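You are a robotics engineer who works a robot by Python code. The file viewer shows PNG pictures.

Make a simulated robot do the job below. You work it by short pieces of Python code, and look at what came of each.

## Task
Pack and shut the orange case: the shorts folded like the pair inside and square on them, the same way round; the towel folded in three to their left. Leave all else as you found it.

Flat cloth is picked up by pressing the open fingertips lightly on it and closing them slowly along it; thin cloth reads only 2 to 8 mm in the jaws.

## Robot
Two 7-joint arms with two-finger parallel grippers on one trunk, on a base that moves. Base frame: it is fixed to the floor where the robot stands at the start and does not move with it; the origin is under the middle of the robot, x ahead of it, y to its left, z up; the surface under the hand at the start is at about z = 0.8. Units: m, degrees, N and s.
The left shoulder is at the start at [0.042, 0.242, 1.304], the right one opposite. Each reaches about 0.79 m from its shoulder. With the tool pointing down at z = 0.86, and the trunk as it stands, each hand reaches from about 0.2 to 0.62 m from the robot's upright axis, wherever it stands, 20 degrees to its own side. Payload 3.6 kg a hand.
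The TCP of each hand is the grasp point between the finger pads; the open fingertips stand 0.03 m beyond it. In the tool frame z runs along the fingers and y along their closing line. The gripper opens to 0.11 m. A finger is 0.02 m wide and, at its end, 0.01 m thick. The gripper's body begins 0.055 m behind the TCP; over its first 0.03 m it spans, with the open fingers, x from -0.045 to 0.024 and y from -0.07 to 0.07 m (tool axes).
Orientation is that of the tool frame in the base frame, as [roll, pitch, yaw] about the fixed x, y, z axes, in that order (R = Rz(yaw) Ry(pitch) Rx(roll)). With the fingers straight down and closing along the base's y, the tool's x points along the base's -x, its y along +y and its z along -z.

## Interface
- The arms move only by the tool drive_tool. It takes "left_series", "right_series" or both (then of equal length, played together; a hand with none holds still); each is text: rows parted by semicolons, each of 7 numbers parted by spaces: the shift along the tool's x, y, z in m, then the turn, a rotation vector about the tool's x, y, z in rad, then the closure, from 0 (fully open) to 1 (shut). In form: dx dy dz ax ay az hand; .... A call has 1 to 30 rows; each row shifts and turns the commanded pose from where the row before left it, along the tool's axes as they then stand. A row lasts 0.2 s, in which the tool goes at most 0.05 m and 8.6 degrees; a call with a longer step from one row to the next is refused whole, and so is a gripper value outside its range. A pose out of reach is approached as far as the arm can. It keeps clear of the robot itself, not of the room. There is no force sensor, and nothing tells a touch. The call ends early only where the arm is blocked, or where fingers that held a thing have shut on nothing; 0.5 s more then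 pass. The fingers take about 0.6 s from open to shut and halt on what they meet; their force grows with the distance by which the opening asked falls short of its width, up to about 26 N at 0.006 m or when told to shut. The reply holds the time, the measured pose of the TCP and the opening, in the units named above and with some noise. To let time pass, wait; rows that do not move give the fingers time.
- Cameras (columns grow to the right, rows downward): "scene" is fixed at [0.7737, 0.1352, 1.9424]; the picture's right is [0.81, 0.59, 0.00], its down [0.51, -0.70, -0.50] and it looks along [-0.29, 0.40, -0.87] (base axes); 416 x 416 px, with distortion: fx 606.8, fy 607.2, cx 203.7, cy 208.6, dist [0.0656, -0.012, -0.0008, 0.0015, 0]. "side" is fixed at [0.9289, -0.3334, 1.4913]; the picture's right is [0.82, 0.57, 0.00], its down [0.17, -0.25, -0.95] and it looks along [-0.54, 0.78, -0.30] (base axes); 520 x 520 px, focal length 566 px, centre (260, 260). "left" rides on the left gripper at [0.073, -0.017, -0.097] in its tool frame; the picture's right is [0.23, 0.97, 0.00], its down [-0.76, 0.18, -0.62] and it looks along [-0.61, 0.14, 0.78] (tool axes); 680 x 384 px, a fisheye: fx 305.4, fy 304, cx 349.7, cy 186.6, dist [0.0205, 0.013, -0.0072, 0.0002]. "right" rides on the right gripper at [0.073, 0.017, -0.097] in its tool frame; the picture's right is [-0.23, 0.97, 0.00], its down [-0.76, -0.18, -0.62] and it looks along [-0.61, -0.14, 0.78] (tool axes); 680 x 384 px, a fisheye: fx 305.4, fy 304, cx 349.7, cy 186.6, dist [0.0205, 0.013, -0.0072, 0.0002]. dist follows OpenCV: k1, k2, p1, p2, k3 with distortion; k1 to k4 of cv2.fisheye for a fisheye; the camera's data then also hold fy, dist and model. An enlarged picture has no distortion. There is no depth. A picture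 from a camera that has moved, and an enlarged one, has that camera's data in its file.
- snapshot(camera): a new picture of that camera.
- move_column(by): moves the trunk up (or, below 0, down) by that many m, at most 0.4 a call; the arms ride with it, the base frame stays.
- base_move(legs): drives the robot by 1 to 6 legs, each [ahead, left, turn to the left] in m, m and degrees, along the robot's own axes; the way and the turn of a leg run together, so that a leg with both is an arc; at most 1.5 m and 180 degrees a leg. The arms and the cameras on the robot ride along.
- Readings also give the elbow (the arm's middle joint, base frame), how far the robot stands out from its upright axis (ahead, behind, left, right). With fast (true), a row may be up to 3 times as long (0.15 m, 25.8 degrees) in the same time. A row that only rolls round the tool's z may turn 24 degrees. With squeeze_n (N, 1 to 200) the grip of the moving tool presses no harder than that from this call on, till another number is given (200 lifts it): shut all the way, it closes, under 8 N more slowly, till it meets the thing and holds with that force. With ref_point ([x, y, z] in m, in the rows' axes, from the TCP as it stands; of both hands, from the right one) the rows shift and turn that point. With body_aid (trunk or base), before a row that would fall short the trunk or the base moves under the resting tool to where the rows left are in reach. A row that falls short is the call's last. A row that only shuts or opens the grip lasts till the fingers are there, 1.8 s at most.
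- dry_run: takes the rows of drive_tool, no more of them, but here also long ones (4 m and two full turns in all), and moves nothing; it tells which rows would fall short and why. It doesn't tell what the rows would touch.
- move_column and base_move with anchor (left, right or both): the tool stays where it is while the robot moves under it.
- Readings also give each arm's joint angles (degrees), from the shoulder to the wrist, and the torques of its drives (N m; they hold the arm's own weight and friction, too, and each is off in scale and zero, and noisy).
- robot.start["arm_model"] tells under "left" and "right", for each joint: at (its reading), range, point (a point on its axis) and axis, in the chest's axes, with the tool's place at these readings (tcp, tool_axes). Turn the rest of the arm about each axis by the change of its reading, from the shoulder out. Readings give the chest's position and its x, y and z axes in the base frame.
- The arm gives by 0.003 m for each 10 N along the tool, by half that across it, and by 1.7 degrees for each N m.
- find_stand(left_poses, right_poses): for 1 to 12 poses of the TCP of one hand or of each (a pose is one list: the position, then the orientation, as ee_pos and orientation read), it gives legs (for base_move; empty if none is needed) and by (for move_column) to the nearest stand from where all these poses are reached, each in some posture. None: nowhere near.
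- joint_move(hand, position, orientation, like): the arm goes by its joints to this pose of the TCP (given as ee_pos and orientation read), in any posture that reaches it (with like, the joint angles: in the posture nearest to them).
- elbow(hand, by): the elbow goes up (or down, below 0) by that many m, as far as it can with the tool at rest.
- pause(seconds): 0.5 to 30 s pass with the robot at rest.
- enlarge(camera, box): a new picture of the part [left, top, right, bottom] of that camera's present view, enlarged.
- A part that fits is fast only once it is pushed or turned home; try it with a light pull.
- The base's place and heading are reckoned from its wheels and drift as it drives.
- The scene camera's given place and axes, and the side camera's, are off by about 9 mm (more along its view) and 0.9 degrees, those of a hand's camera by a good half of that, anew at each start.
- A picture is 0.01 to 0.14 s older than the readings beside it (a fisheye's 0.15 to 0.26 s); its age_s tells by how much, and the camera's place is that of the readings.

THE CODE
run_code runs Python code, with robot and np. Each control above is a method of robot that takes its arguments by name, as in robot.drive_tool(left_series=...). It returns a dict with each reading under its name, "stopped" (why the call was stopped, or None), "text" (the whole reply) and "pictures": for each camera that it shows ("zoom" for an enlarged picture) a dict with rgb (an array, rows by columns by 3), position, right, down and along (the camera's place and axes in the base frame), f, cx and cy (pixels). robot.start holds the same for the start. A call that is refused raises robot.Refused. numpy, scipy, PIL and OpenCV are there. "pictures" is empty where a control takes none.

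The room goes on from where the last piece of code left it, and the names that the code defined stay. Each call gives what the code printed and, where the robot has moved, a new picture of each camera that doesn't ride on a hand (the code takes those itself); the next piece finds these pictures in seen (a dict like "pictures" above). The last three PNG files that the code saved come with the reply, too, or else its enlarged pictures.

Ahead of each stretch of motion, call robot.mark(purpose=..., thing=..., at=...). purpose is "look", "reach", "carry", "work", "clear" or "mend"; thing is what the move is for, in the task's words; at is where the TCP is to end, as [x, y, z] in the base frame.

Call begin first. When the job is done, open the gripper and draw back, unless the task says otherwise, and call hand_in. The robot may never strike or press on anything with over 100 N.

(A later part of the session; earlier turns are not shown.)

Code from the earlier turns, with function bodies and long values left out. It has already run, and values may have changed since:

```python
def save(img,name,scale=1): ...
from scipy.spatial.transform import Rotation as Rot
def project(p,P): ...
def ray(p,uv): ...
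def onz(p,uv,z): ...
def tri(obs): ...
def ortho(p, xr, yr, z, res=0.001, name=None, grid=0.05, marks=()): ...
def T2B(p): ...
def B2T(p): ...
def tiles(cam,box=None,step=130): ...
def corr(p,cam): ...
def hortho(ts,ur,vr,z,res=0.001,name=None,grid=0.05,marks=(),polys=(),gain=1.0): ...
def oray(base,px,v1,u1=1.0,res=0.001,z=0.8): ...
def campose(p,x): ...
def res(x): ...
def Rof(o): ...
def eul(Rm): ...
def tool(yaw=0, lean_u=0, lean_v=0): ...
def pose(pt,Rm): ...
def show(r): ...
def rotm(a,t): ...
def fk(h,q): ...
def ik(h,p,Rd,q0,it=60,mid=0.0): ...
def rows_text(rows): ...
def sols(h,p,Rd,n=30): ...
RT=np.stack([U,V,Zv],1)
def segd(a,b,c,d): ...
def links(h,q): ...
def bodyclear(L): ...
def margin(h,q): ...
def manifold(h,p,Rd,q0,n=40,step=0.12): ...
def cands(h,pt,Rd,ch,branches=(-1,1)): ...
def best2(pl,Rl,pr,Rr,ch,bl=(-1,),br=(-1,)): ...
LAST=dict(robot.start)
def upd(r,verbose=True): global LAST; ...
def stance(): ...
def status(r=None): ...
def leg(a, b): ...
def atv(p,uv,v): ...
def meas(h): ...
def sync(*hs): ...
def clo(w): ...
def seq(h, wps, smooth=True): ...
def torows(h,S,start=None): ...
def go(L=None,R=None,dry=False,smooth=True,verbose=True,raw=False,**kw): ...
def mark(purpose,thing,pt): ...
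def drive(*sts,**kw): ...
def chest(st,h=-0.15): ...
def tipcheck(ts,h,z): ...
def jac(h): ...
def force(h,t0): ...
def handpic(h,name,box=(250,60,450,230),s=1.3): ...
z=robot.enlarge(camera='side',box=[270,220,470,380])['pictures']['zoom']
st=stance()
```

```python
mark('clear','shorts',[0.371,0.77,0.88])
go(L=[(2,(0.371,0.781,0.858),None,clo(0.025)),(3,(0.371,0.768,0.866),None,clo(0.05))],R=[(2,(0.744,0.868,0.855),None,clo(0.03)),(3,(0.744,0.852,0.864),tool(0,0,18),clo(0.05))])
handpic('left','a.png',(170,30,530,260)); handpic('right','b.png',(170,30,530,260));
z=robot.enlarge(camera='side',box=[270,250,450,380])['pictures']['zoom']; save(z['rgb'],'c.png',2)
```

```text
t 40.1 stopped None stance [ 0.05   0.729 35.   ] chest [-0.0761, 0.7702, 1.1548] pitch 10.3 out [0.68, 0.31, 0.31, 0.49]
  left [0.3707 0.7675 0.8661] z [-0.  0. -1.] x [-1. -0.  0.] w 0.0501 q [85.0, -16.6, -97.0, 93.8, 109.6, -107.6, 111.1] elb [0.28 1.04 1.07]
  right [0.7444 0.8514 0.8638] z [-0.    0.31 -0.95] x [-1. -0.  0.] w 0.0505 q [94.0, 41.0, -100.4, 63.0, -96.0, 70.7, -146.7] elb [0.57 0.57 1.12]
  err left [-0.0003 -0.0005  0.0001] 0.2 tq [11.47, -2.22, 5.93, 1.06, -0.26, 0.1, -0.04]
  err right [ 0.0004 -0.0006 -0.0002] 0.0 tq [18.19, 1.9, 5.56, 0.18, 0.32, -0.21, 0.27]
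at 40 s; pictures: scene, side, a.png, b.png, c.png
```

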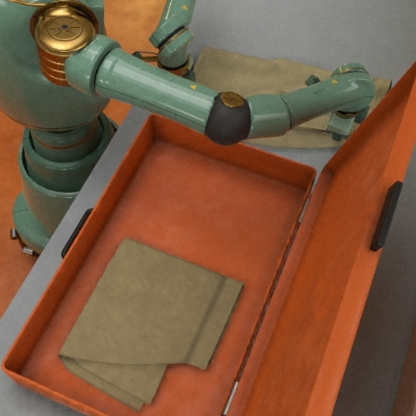

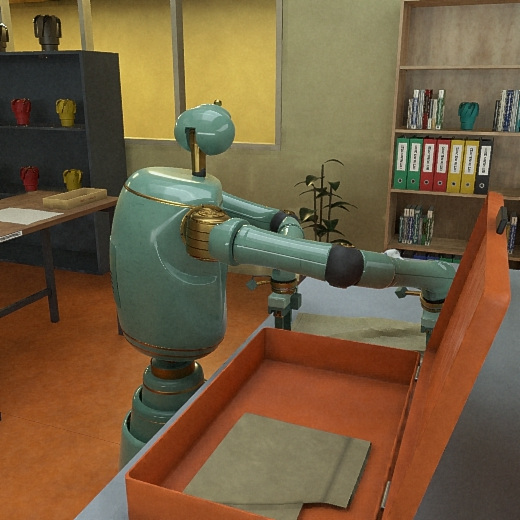

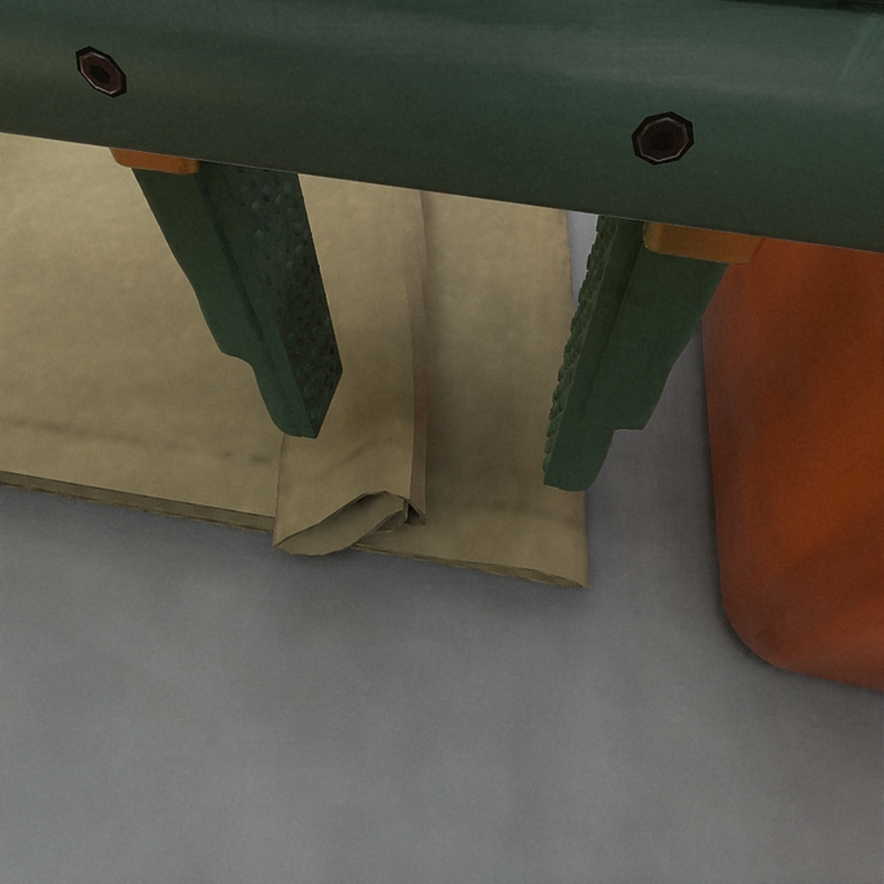

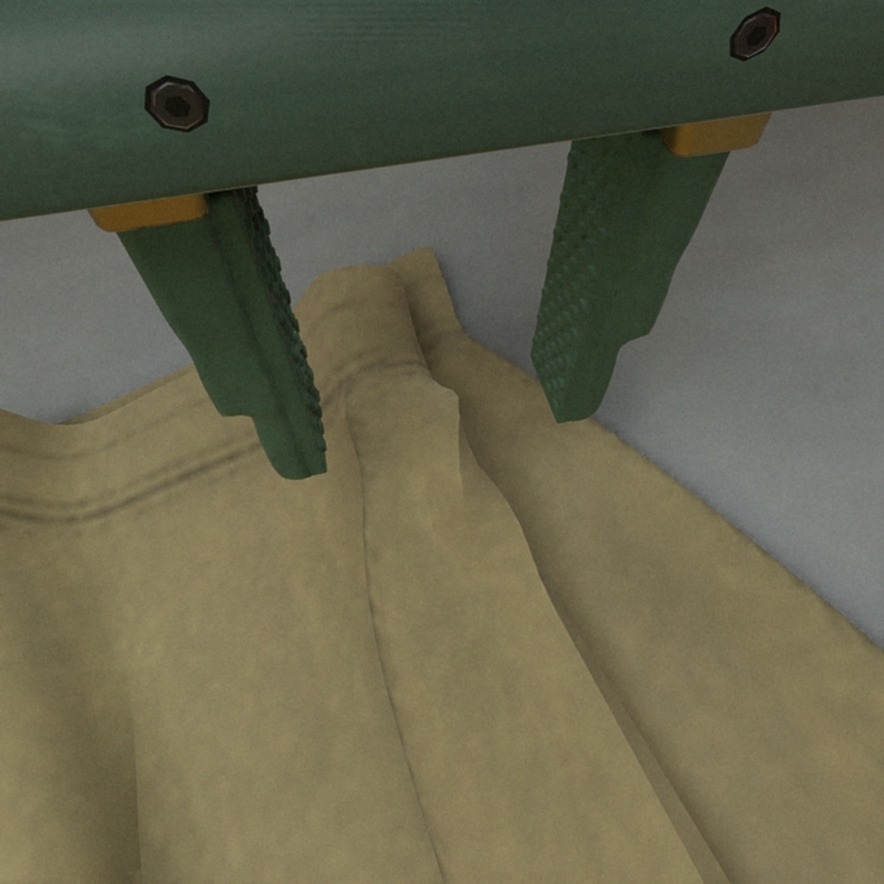

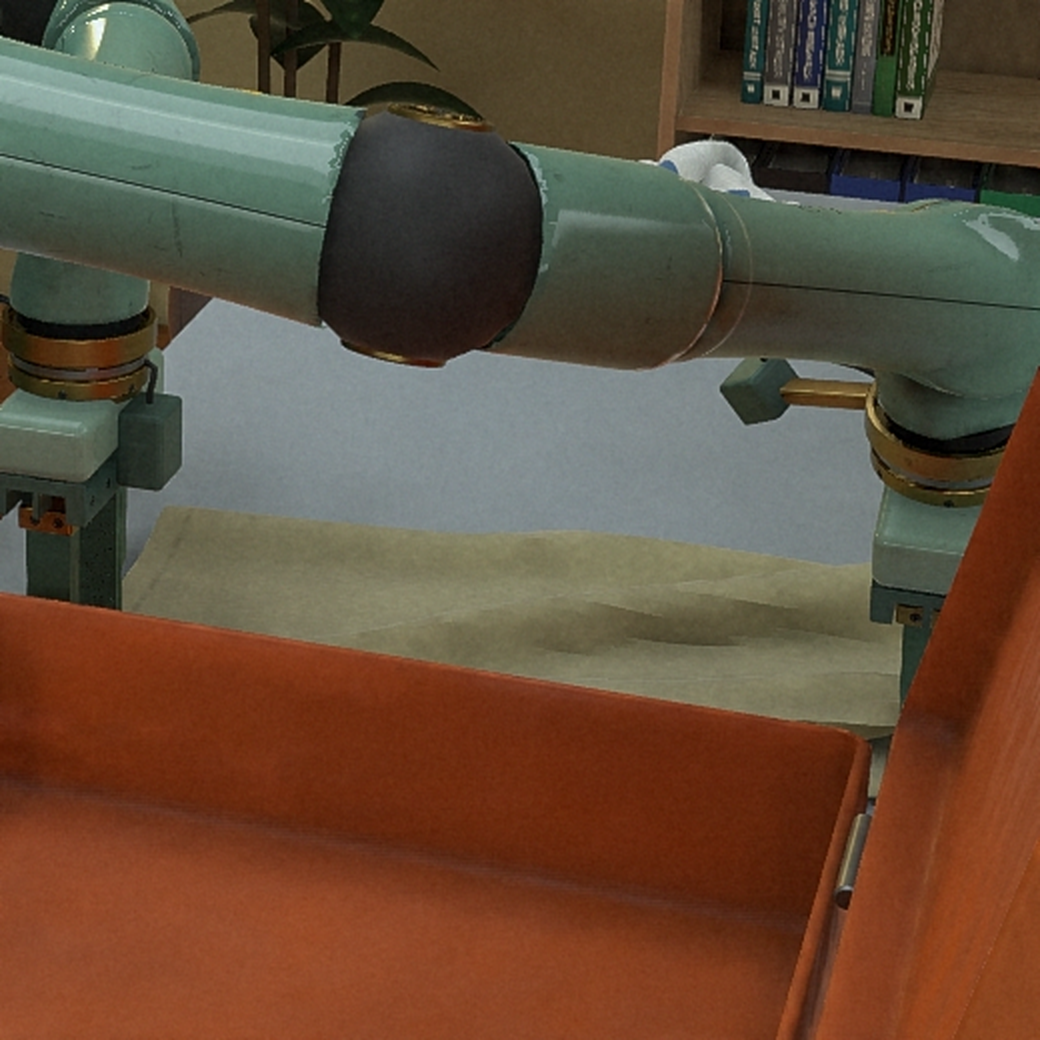

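```python
mark('mend','shorts',[0.43,0.87,0.84])
L=[(2,(0.373,0.78,0.91),None,None),(10,(0.42,0.90,0.97),tool(-75,0,-8),0.0),(2,(0.425,0.91,0.97),tool(-90,0,-10),0.0)]
R=[(2,(0.742,0.86,0.90),tool(0,0,12),None),(10,(0.69,0.93,0.97),tool(-72,0,-6),0.0),(2,(0.685,0.935,0.97),tool(-88,0,-8),0.0)]
r=go(L=L,R=R,dry=True)
if 'every row' in r['text']:
    go(L=L,R=R)
    TLx=tiles('left',[60,0,680,280],160); TRx=tiles('right',[0,0,620,280],160)
    hortho(TLx,(0.28,0.88),(0.62,1.12),0.812,0.0006,'a.png')
    hortho(TRx,(0.28,0.88),(0.62,1.12),0.812,0.0006,'b.png')
    hortho(tiles('scene',[140,0,416,180],100),(0.28,0.88),(0.62,1.12),0.812,0.0006,'c.png');
```

```text
DRY 14 rows, max step {'left': (np.float64(0.023), np.float64(7.6)), 'right': (np.float64(0.018), np.float64(8.1))} every row is in reach
t 44.5 stopped None stance [ 0.05   0.729 35.   ] chest [-0.0762, 0.7702, 1.1547] pitch 10.3 out [0.72, 0.31, 0.31, 0.37]
  left [0.4244 0.909  0.9703] z [ 0.   -0.18 -0.98] x [-0.    0.98 -0.18] w 0.1098 q [79.2, 1.7, -66.0, 96.0, 126.3, -134.3, 12.8] elb [0.23 1.13 1.05]
  right [0.6844 0.934  0.9701] z [ 0.   -0.14 -0.99] x [-0.03  0.99 -0.14] w 0.11 q [109.4, 14.8, -111.6, 48.1, -108.5, 108.3, -61.1] elb [0.54 0.71 1.19]
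  err left [-0.0006 -0.001   0.0003] 0.2 tq [15.33, -2.12, 6.0, 1.89, -0.03, 0.12, 0.03]
  err right [-0.0006 -0.001   0.0001] 0.1 tq [20.45, 1.32, 4.0, -1.6, 0.07, -0.03, 0.29]
at 44 s; pictures: scene, side, a.png, b.png, c.png
```

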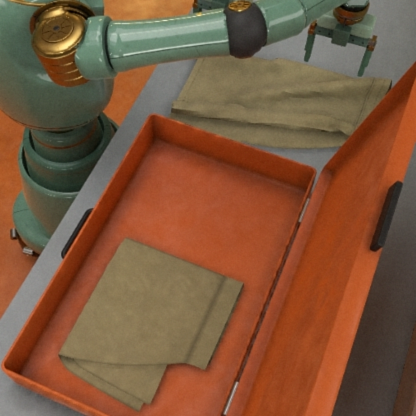

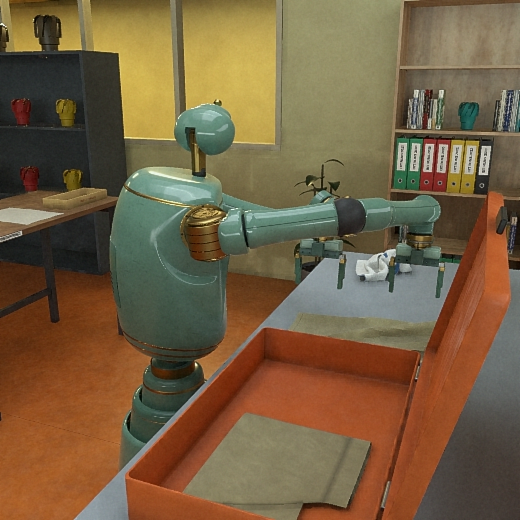

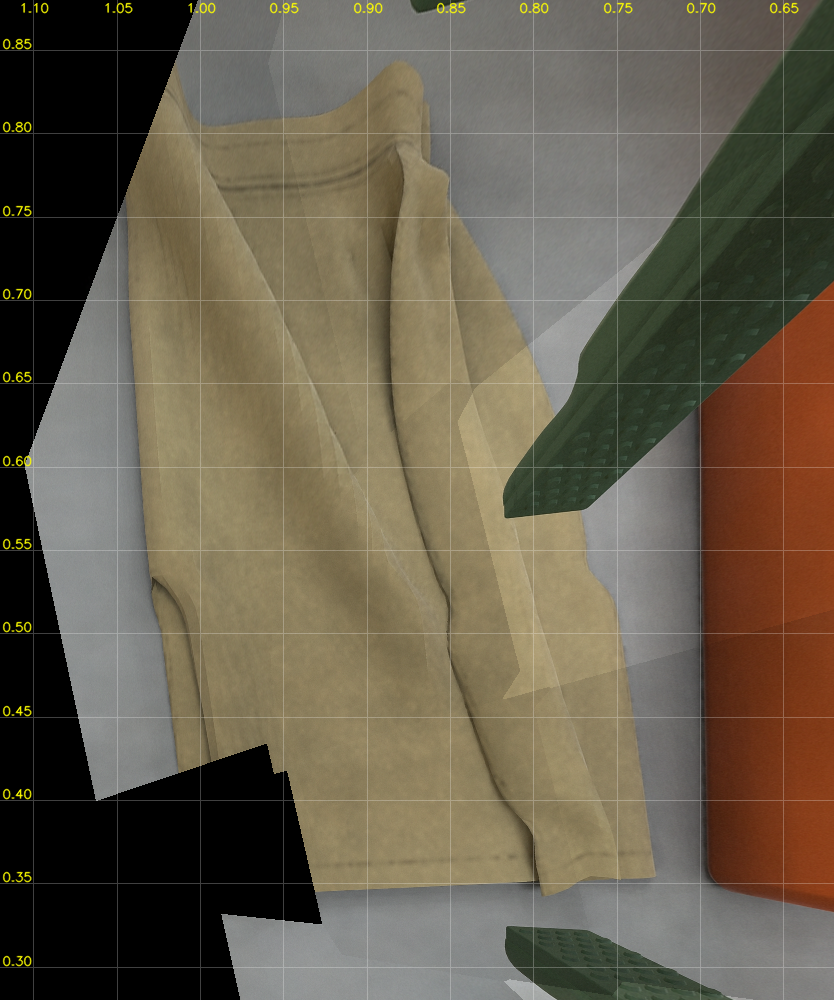

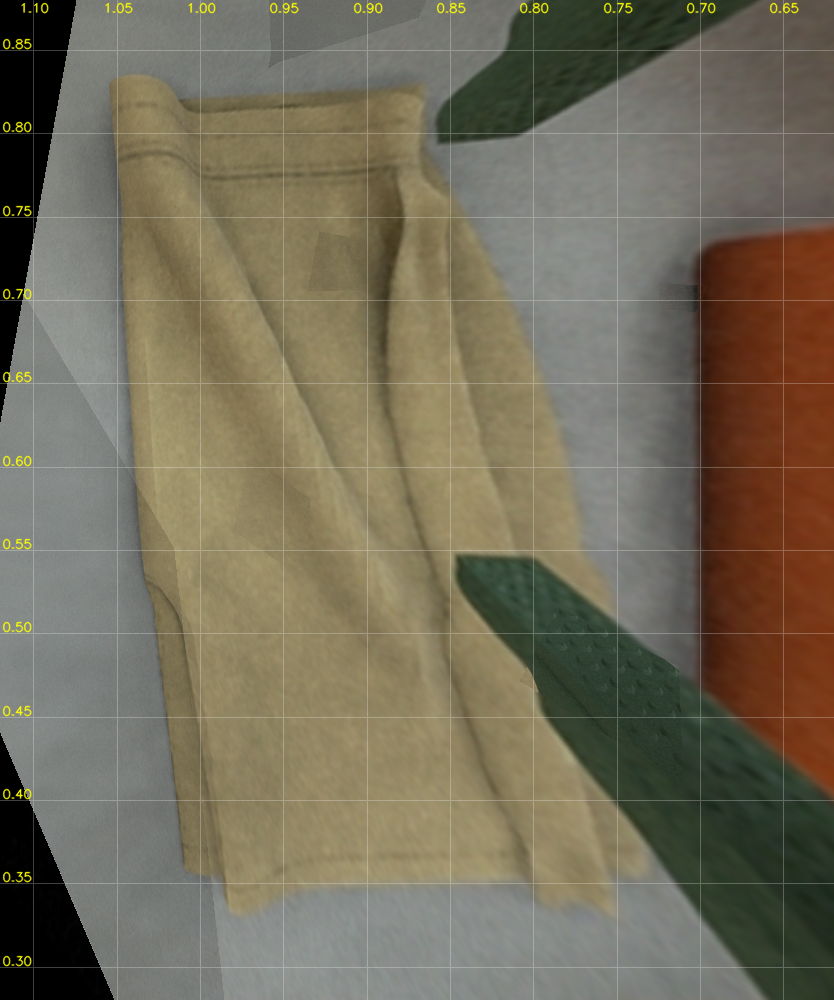

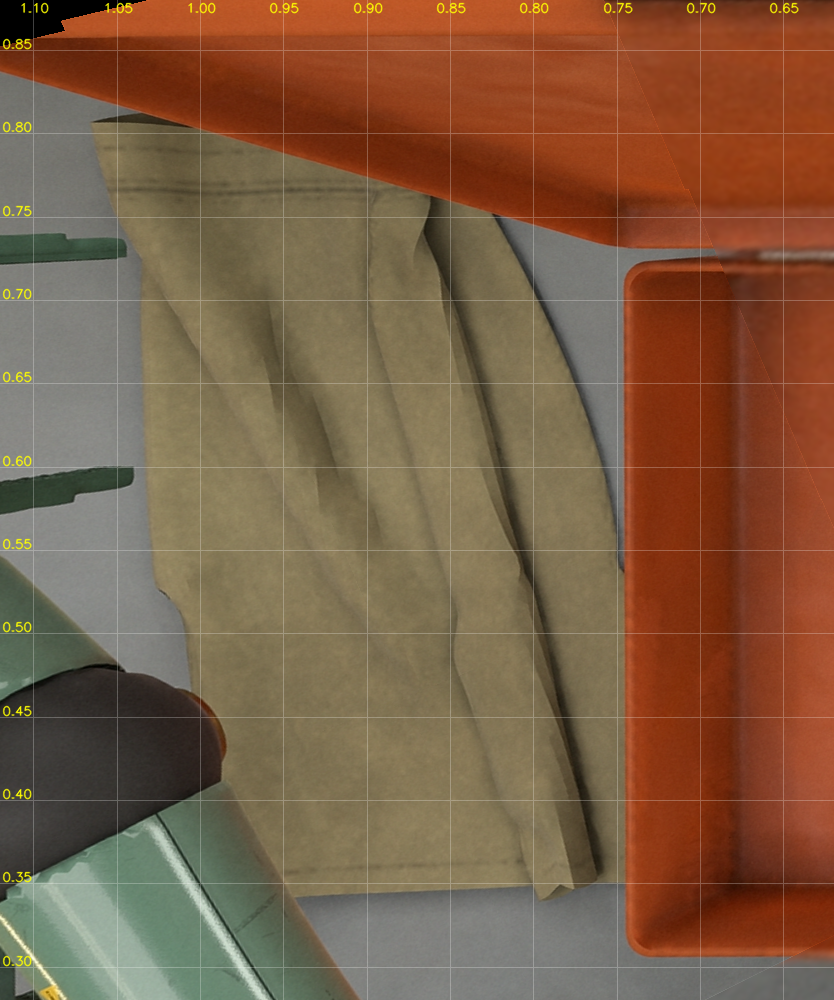

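```python
def tool2(yaw,pitch=0,roll=0):
    return tool(yaw)@Rot.from_euler('y',pitch,degrees=True).as_matrix()@Rot.from_euler('x',roll,degrees=True).as_matrix()
def tip(n,pt,Rm,c=None):
    return (n,np.array(pt,float)-0.03*(RT.T@Rm)[:,2],Rm,c)
mark('mend','shorts',[0.455,0.755,0.845])
L=[tip(4,(0.43,0.868,0.835),tool2(-72)),tip(2,(0.432,0.858,0.807),tool2(-70)),tip(5,(0.437,0.80,0.807),tool2(-70,-3)),tip(4,(0.44,0.755,0.811),tool2(-72,-18)),tip(2,(0.44,0.752,0.84),tool2(-72,-22))]
R=[tip(4,(0.672,0.918,0.835),tool2(-86)),tip(2,(0.672,0.91,0.8045),tool2(-85)),tip(5,(0.674,0.853,0.8045),tool2(-77,-3)),tip(4,(0.677,0.805,0.808),tool2(-70,-12)),tip(2,(0.677,0.80,0.84),tool2(-70,-15))]
r=go(L=L,R=R,dry=True)
if 'every row' in r['text']:
    go(L=L,R=R)
    handpic('left','a.png',(120,0,580,260)); handpic('right','b.png',(120,0,580,260));
    hortho(tiles('scene',[140,0,416,180],100),(0.28,0.88),(0.62,1.12),0.812,0.0006,'c.png');
```

```text
DRY 17 rows, max step {'left': (np.float64(0.028), np.float64(5.1)), 'right': (np.float64(0.027), np.float64(2.8))} every row is in reach
t 48.2 stopped None stance [ 0.05   0.729 35.   ] chest [-0.0763, 0.7701, 1.1552] pitch 10.2 out [0.63, 0.31, 0.3, 0.48]
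  left [0.4352 0.762  0.8683] z [ 0.12 -0.35 -0.93] x [-0.29  0.88 -0.37] w 0.1098 q [58.5, -12.4, -71.6, 89.2, 88.4, -110.2, 16.0] elb [0.22 1.03 0.96]
  right [0.6734 0.8064 0.87  ] z [ 0.09 -0.24 -0.97] x [-0.33  0.91 -0.26] w 0.11 q [105.8, 36.2, -117.8, 81.5, -118.1, 94.8, -58.9] elb [0.57 0.6  1.16]
  err left [-0.0014 -0.0007  0.0005] 0.3 tq [11.3, -6.34, 4.21, 3.8, -0.1, 0.4, -0.06]
  err right [-0.001  -0.0009  0.001 ] 0.2 tq [16.89, 0.2, 5.17, -1.24, 0.12, -0.01, 0.21]
at 48 s; pictures: scene, side, a.png, b.png, c.png
```

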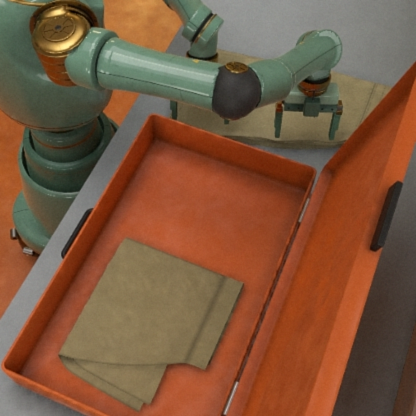

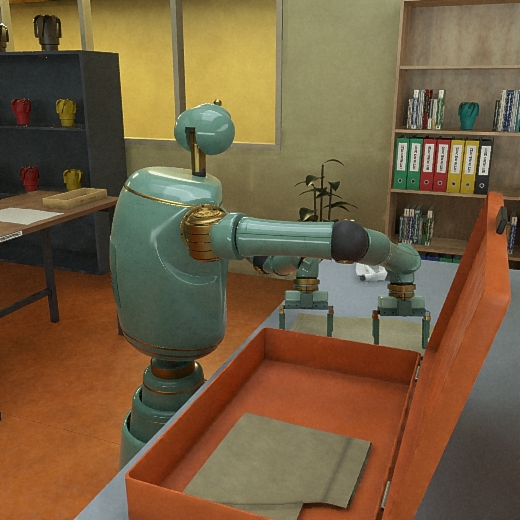

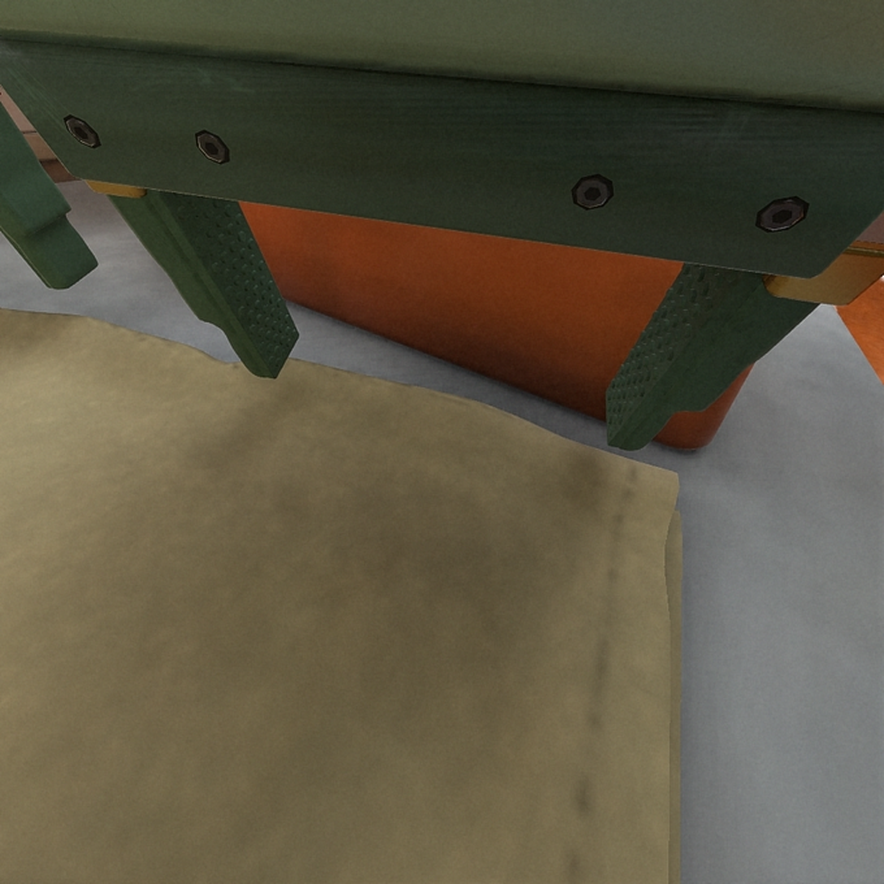

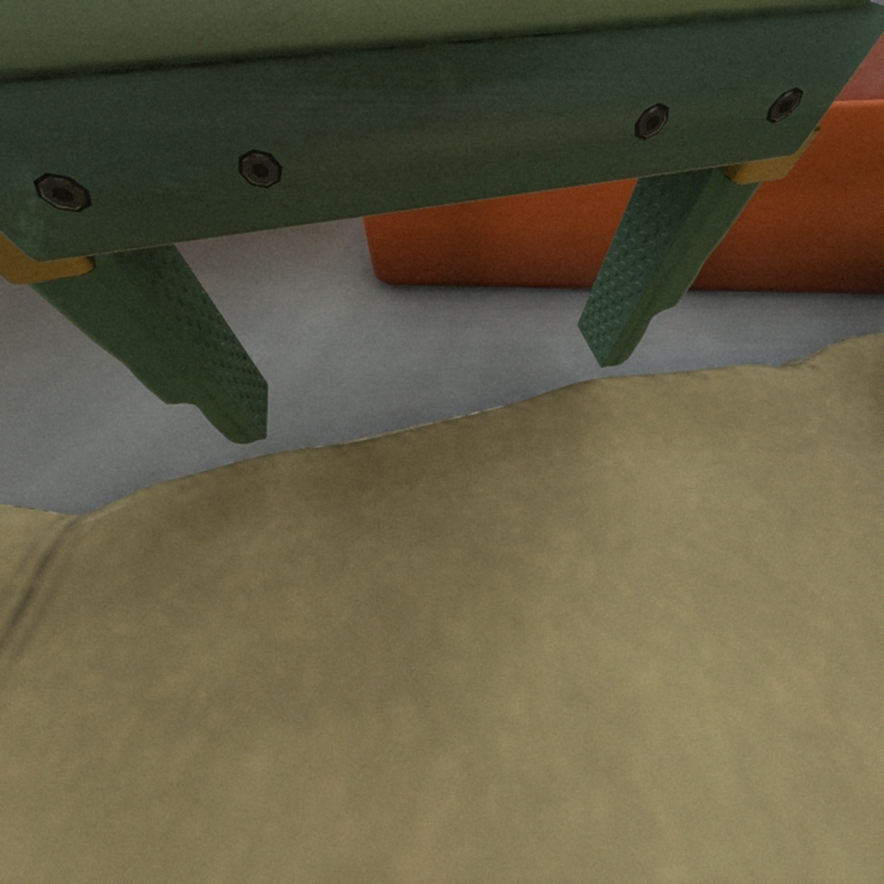

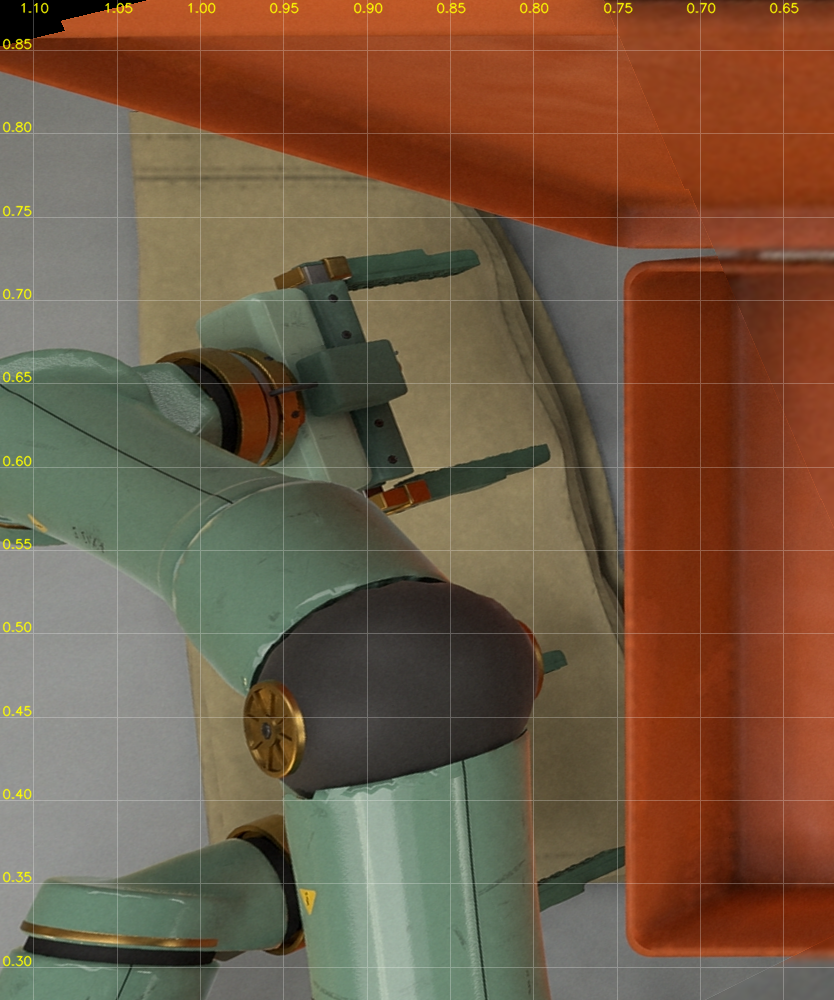

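```python
def rel(stA,stB,pt):
    # table point at stance B -> where the same robot-fixed point is at stance A
    d=Rot.from_euler('z',stA[2]-stB[2],degrees=True).as_matrix()@(np.array(pt,float)-[stB[0],stB[1],0]); return d+[stA[0],stA[1],0]
sA=stance(); sB=(0.06,0.89,0.0); dy=sA[2]-sB[2]
pl=rel(sA,sB,(0.54,0.99,0.96)); pr=rel(sA,sB,(0.54,0.795,0.96)); print(pl,pr)
mark('reach','shorts',[0.54,0.985,0.833])
L=[(2,(0.43,0.80,0.91),tool2(-70,-15),None),(8,pl,tool(-90+dy),clo(0.06))]
R=[(2,(0.665,0.82,0.91),tool2(-68,-10),None),(8,pr,tool(-90+dy),clo(0.06))]
r=go(L=L,R=R,dry=True)
if 'every row' in r['text']:
    go(L=L,R=R); drive(sB)
    TLx=tiles('left',[60,0,680,280],160); TRx=tiles('right',[0,0,620,280],160)
    hortho(TLx,(0.28,0.88),(0.62,1.12),0.81,0.0006,'a.png')
    hortho(TRx,(0.28,0.88),(0.62,1.12),0.81,0.0006,'b.png')
    hortho(tiles('scene',[140,0,416,180],100),(0.28,0.88),(0.62,1.12),0.81,0.0006,'c.png');
```

```text
[0.38620257 1.08671036 0.96      ] [0.49804998 0.92697571 0.96      ]
DRY 10 rows, max step {'left': (np.float64(0.037), np.float64(3.6)), 'right': (np.float64(0.026), np.float64(2.7))} every row is in reach
t 50.7 stopped None stance [ 0.05   0.729 35.   ] chest [-0.0764, 0.7703, 1.155] pitch 10.3 out [0.54, 0.31, 0.42, 0.42]
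  left [0.3855 1.0868 0.9617] z [ 0.   -0.01 -1.  ] x [-0.57  0.82 -0.01] w 0.0598 q [83.5, 26.6, -68.9, 103.0, 128.1, -134.3, 32.1] elb [0.15 1.23 1.08]
  right [0.4969 0.9263 0.9607] z [ 0.  0. -1.] x [-0.57  0.82  0.  ] w 0.0601 q [110.7, 27.3, -103.3, 102.6, -111.5, 95.6, -45.3] elb [0.56 0.65 1.2 ]
  err left [-0.0008  0.0001  0.0017] 0.4 tq [16.09, -0.27, 5.28, 0.91, -0.27, 0.0, 0.01]
  err right [-0.0011 -0.0006  0.0007] 0.1 tq [15.31, 1.15, 6.45, -0.52, 0.09, -0.24, 0.21]
t 53.1 stopped None stance [ 0.061  0.894 -0.7  ] chest [-0.0842, 0.8975, 1.1552] pitch 10.2 out [0.54, 0.28, 0.42, 0.42]
  left [0.5397 0.988  0.9611] z [-0.  0. -1.] x [0.01 1.   0.  ] w 0.0598 q [83.7, 26.4, -69.2, 103.0, 128.1, -134.4, 32.2] elb [0.43 1.25 1.08]
  right [0.5379 0.793  0.9609] z [ 0.  0. -1.] x [0.01 1.   0.  ] w 0.0601 q [110.7, 27.4, -103.3, 102.6, -111.5, 95.6, -45.4] elb [0.43 0.53 1.2 ]
at 53 s; pictures: scene, side, a.png, b.png, c.png
```

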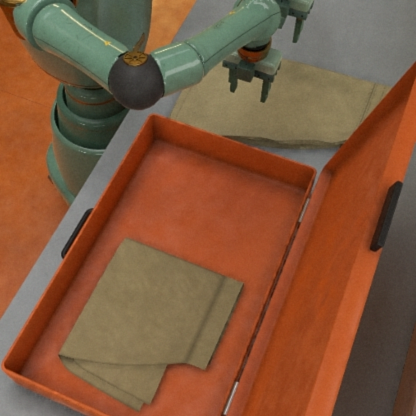

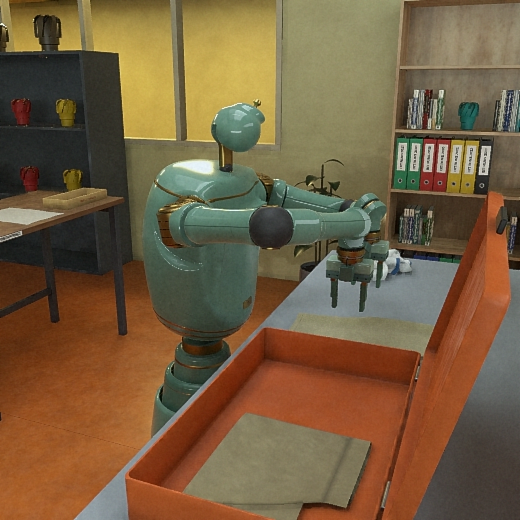

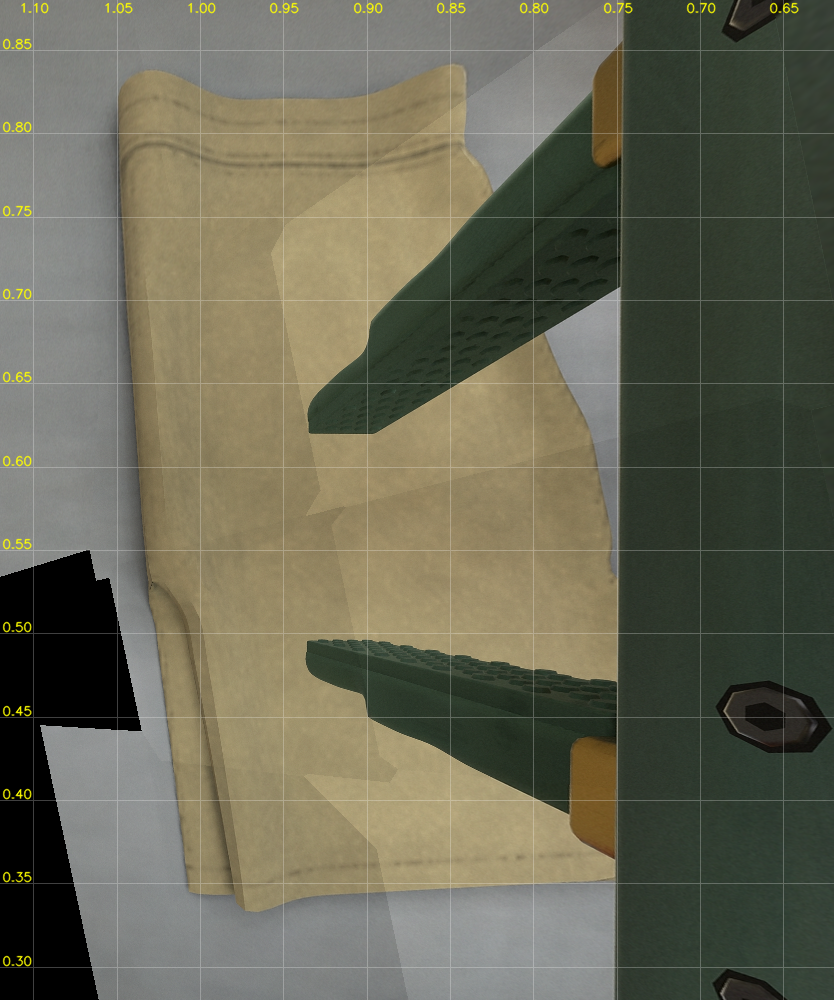

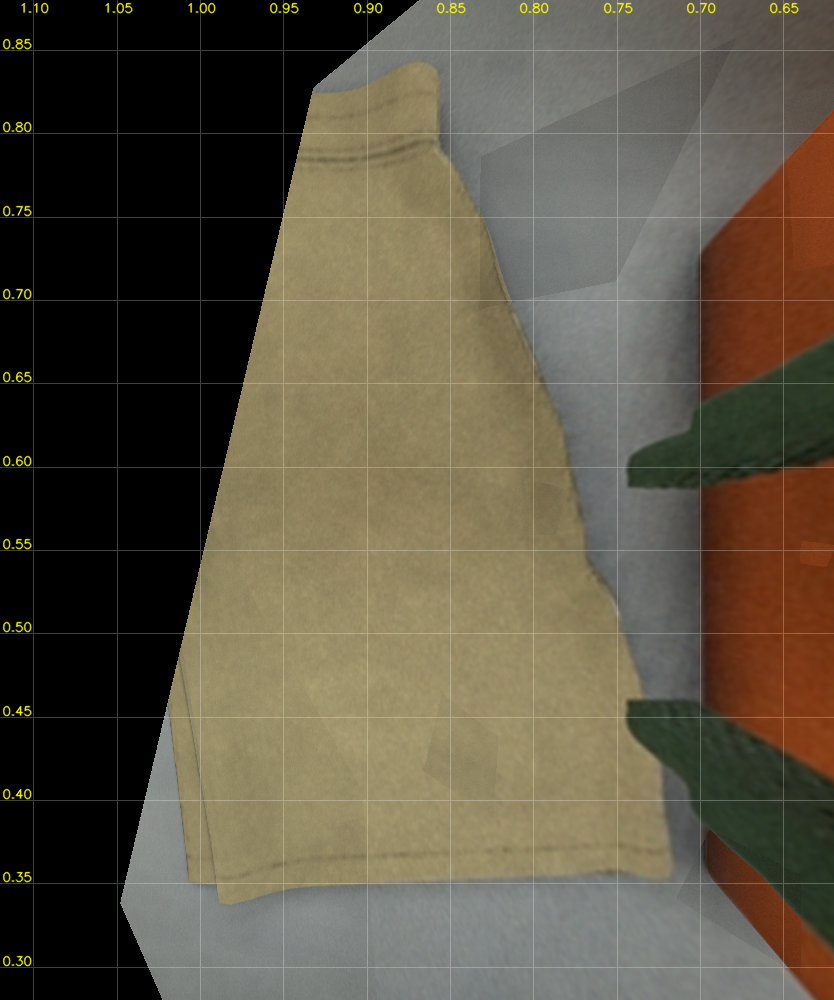

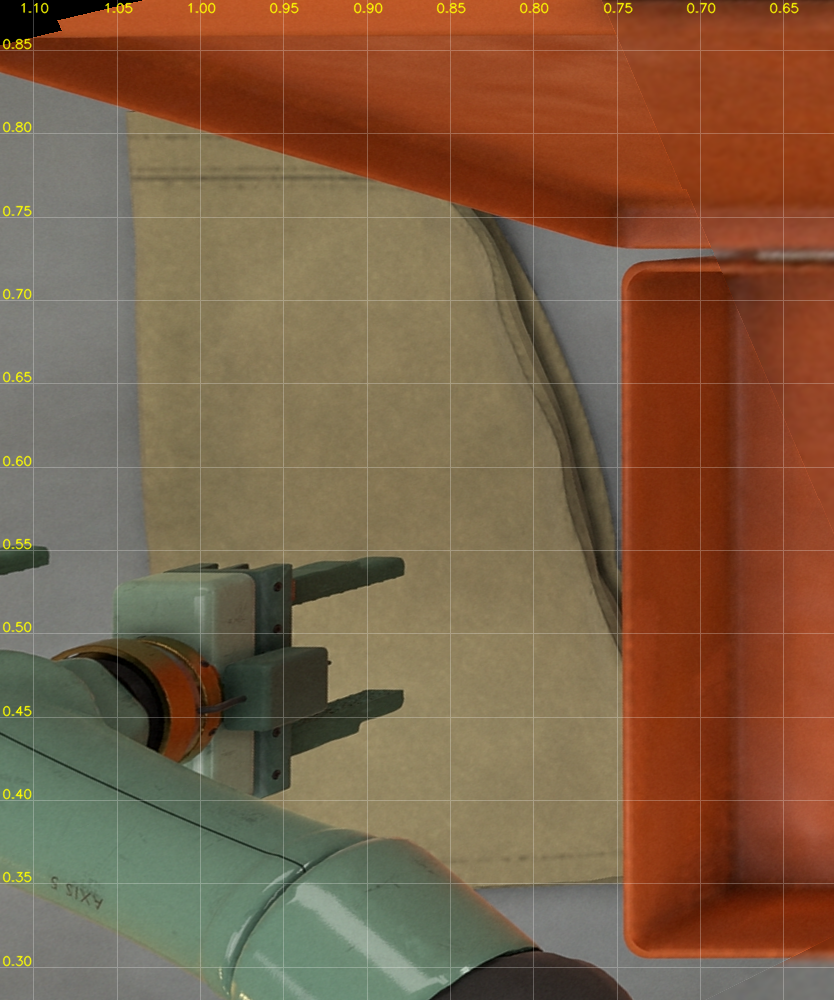

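```python
TQ={h:list(LAST[h+'_joint torques']) for h in('left','right')}
mark('reach','shorts',[0.541,0.985,0.831])
go(L=[(4,(0.541,0.985,0.86),tool(-87),None),(2,(0.541,0.985,0.839),None,None),(2,(0.541,0.985,0.829),None,None)],
   R=[(4,(0.551,0.801,0.86),tool(-87),None),(2,(0.551,0.801,0.838),None,None),(2,(0.551,0.801,0.828),None,None)])
for h in TQ: print(h,force(h,TQ[h]).round(1))
handpic('left','a.png',(220,30,480,260)); handpic('right','b.png',(220,30,480,260));
```

```text
t 55.1 stopped None stance [ 0.061  0.894 -0.7  ] chest [-0.0854, 0.8969, 1.1552] pitch 10.2 out [0.55, 0.28, 0.41, 0.4]
  left [0.5407 0.9845 0.8335] z [ 0.   -0.01 -1.  ] x [-0.05  1.   -0.01] w 0.0598 q [64.0, 23.6, -65.8, 97.2, 101.7, -124.8, 20.6] elb [0.39 1.23 0.99]
  right [0.5508 0.801  0.8311] z [ 0.  0. -1.] x [-0.05  1.    0.  ] w 0.0599 q [96.2, 22.4, -108.7, 93.0, -119.0, 82.9, -45.3] elb [0.44 0.55 1.12]
  err left [-0.0003 -0.0005  0.0045] 0.4 tq [11.01, 0.21, 2.22, 0.68, -0.3, 0.11, -0.04]
  err right [-0.0002 -0.      0.0031] 0.2 tq [12.56, 0.21, 3.78, 0.83, 0.35, -0.16, 0.2]
left [ 1.1  3.9 11.3]
right [3.4 0.2 5.8]
at 55 s; pictures: scene, side, a.png, b.png
```

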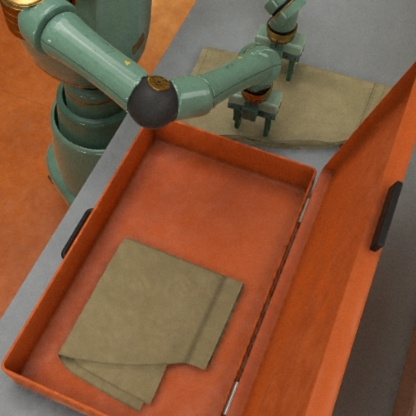

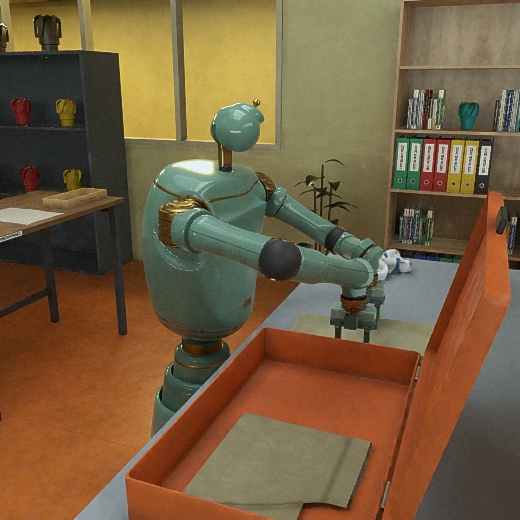

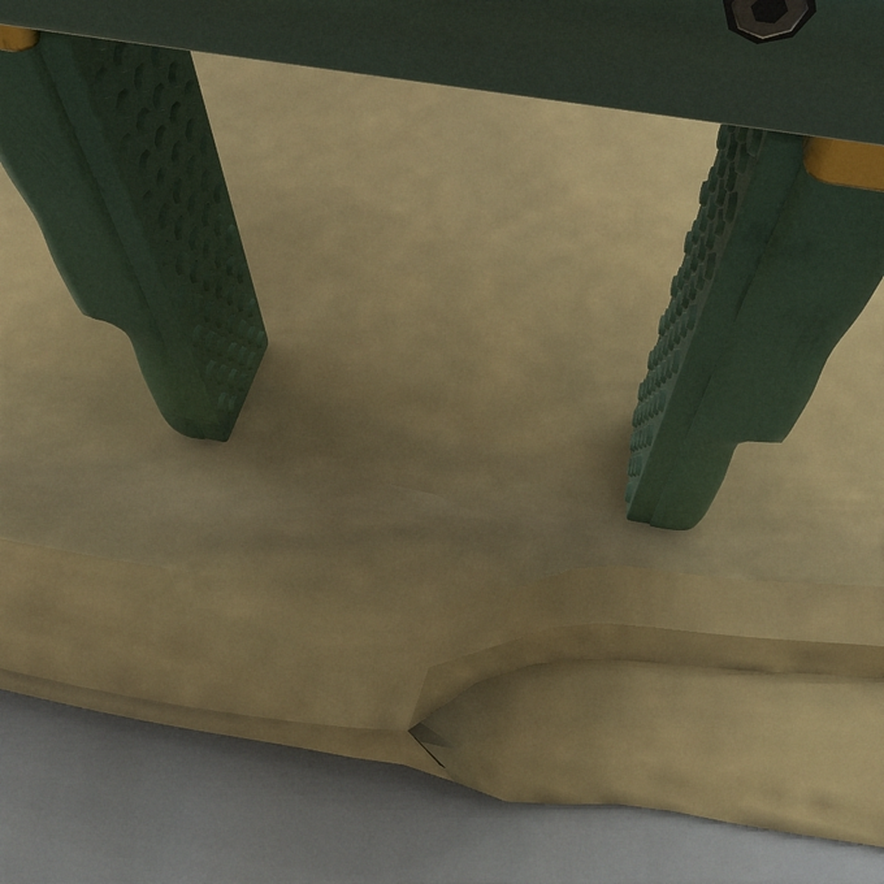

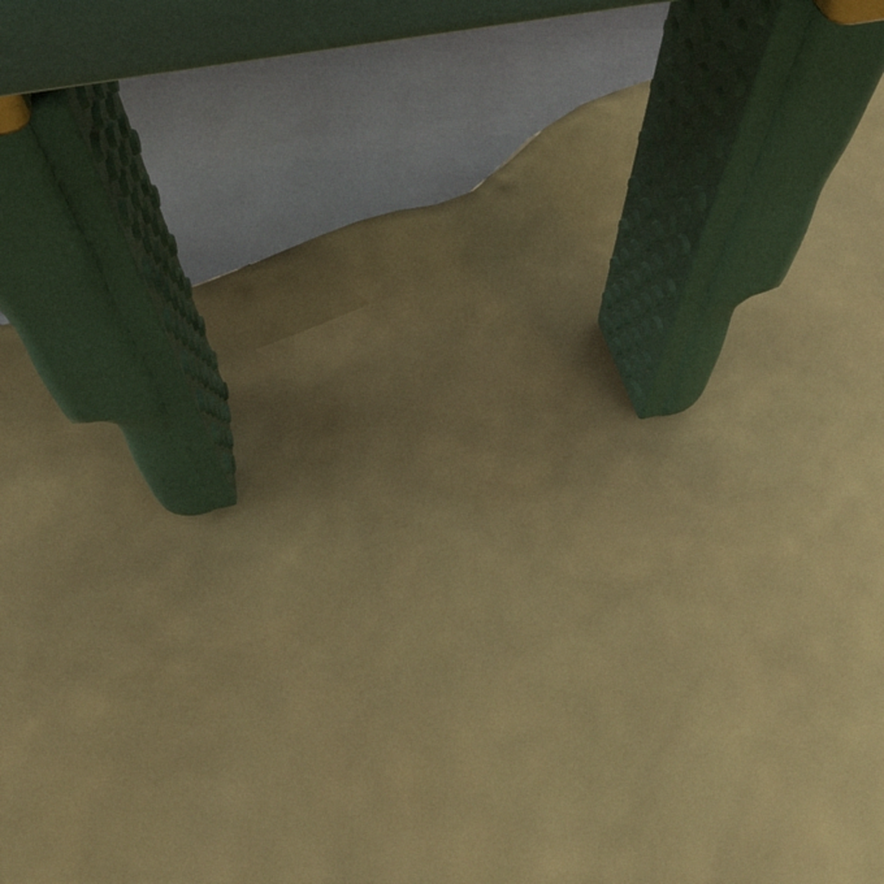

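```python
go(L=[(9,(0.541,0.985,0.830),None,1.0),(2,None,None,None)],R=[(9,(0.551,0.801,0.8278),None,1.0),(2,None,None,None)],smooth=False)
handpic('left','a.png',(220,0,480,230)); handpic('right','b.png',(220,30,480,260));
z=robot.enlarge(camera='scene',box=[200,60,320,160])['pictures']['zoom']; save(z['rgb'],'c.png',2.2)
```

```text
t 59.1 stopped None stance [ 0.061  0.894 -0.7  ] chest [-0.085, 0.8968, 1.1548] pitch 10.2 out [0.55, 0.28, 0.41, 0.4]
  left [0.5408 0.9846 0.8343] z [ 0.   -0.01 -1.  ] x [-0.05  1.   -0.01] w 0.0088 q [64.2, 23.7, -65.9, 97.4, 101.8, -124.7, 20.9] elb [0.39 1.23 0.99]
  right [0.5516 0.8015 0.8311] z [ 0. -0. -1.] x [-0.05  1.   -0.  ] w 0.012 q [96.4, 22.2, -108.8, 92.8, -118.9, 83.1, -45.3] elb [0.44 0.55 1.12]
  err left [-0.0002 -0.0004  0.0043] 0.4 tq [9.89, 1.13, 1.95, 1.04, 0.12, 0.1, 0.0]
  err right [0.0006 0.0005 0.0033] 0.1 tq [12.39, 0.55, 3.55, 0.83, 0.4, -0.04, 0.24]
at 60 s; pictures: scene, side, a.png, b.png, c.png
```

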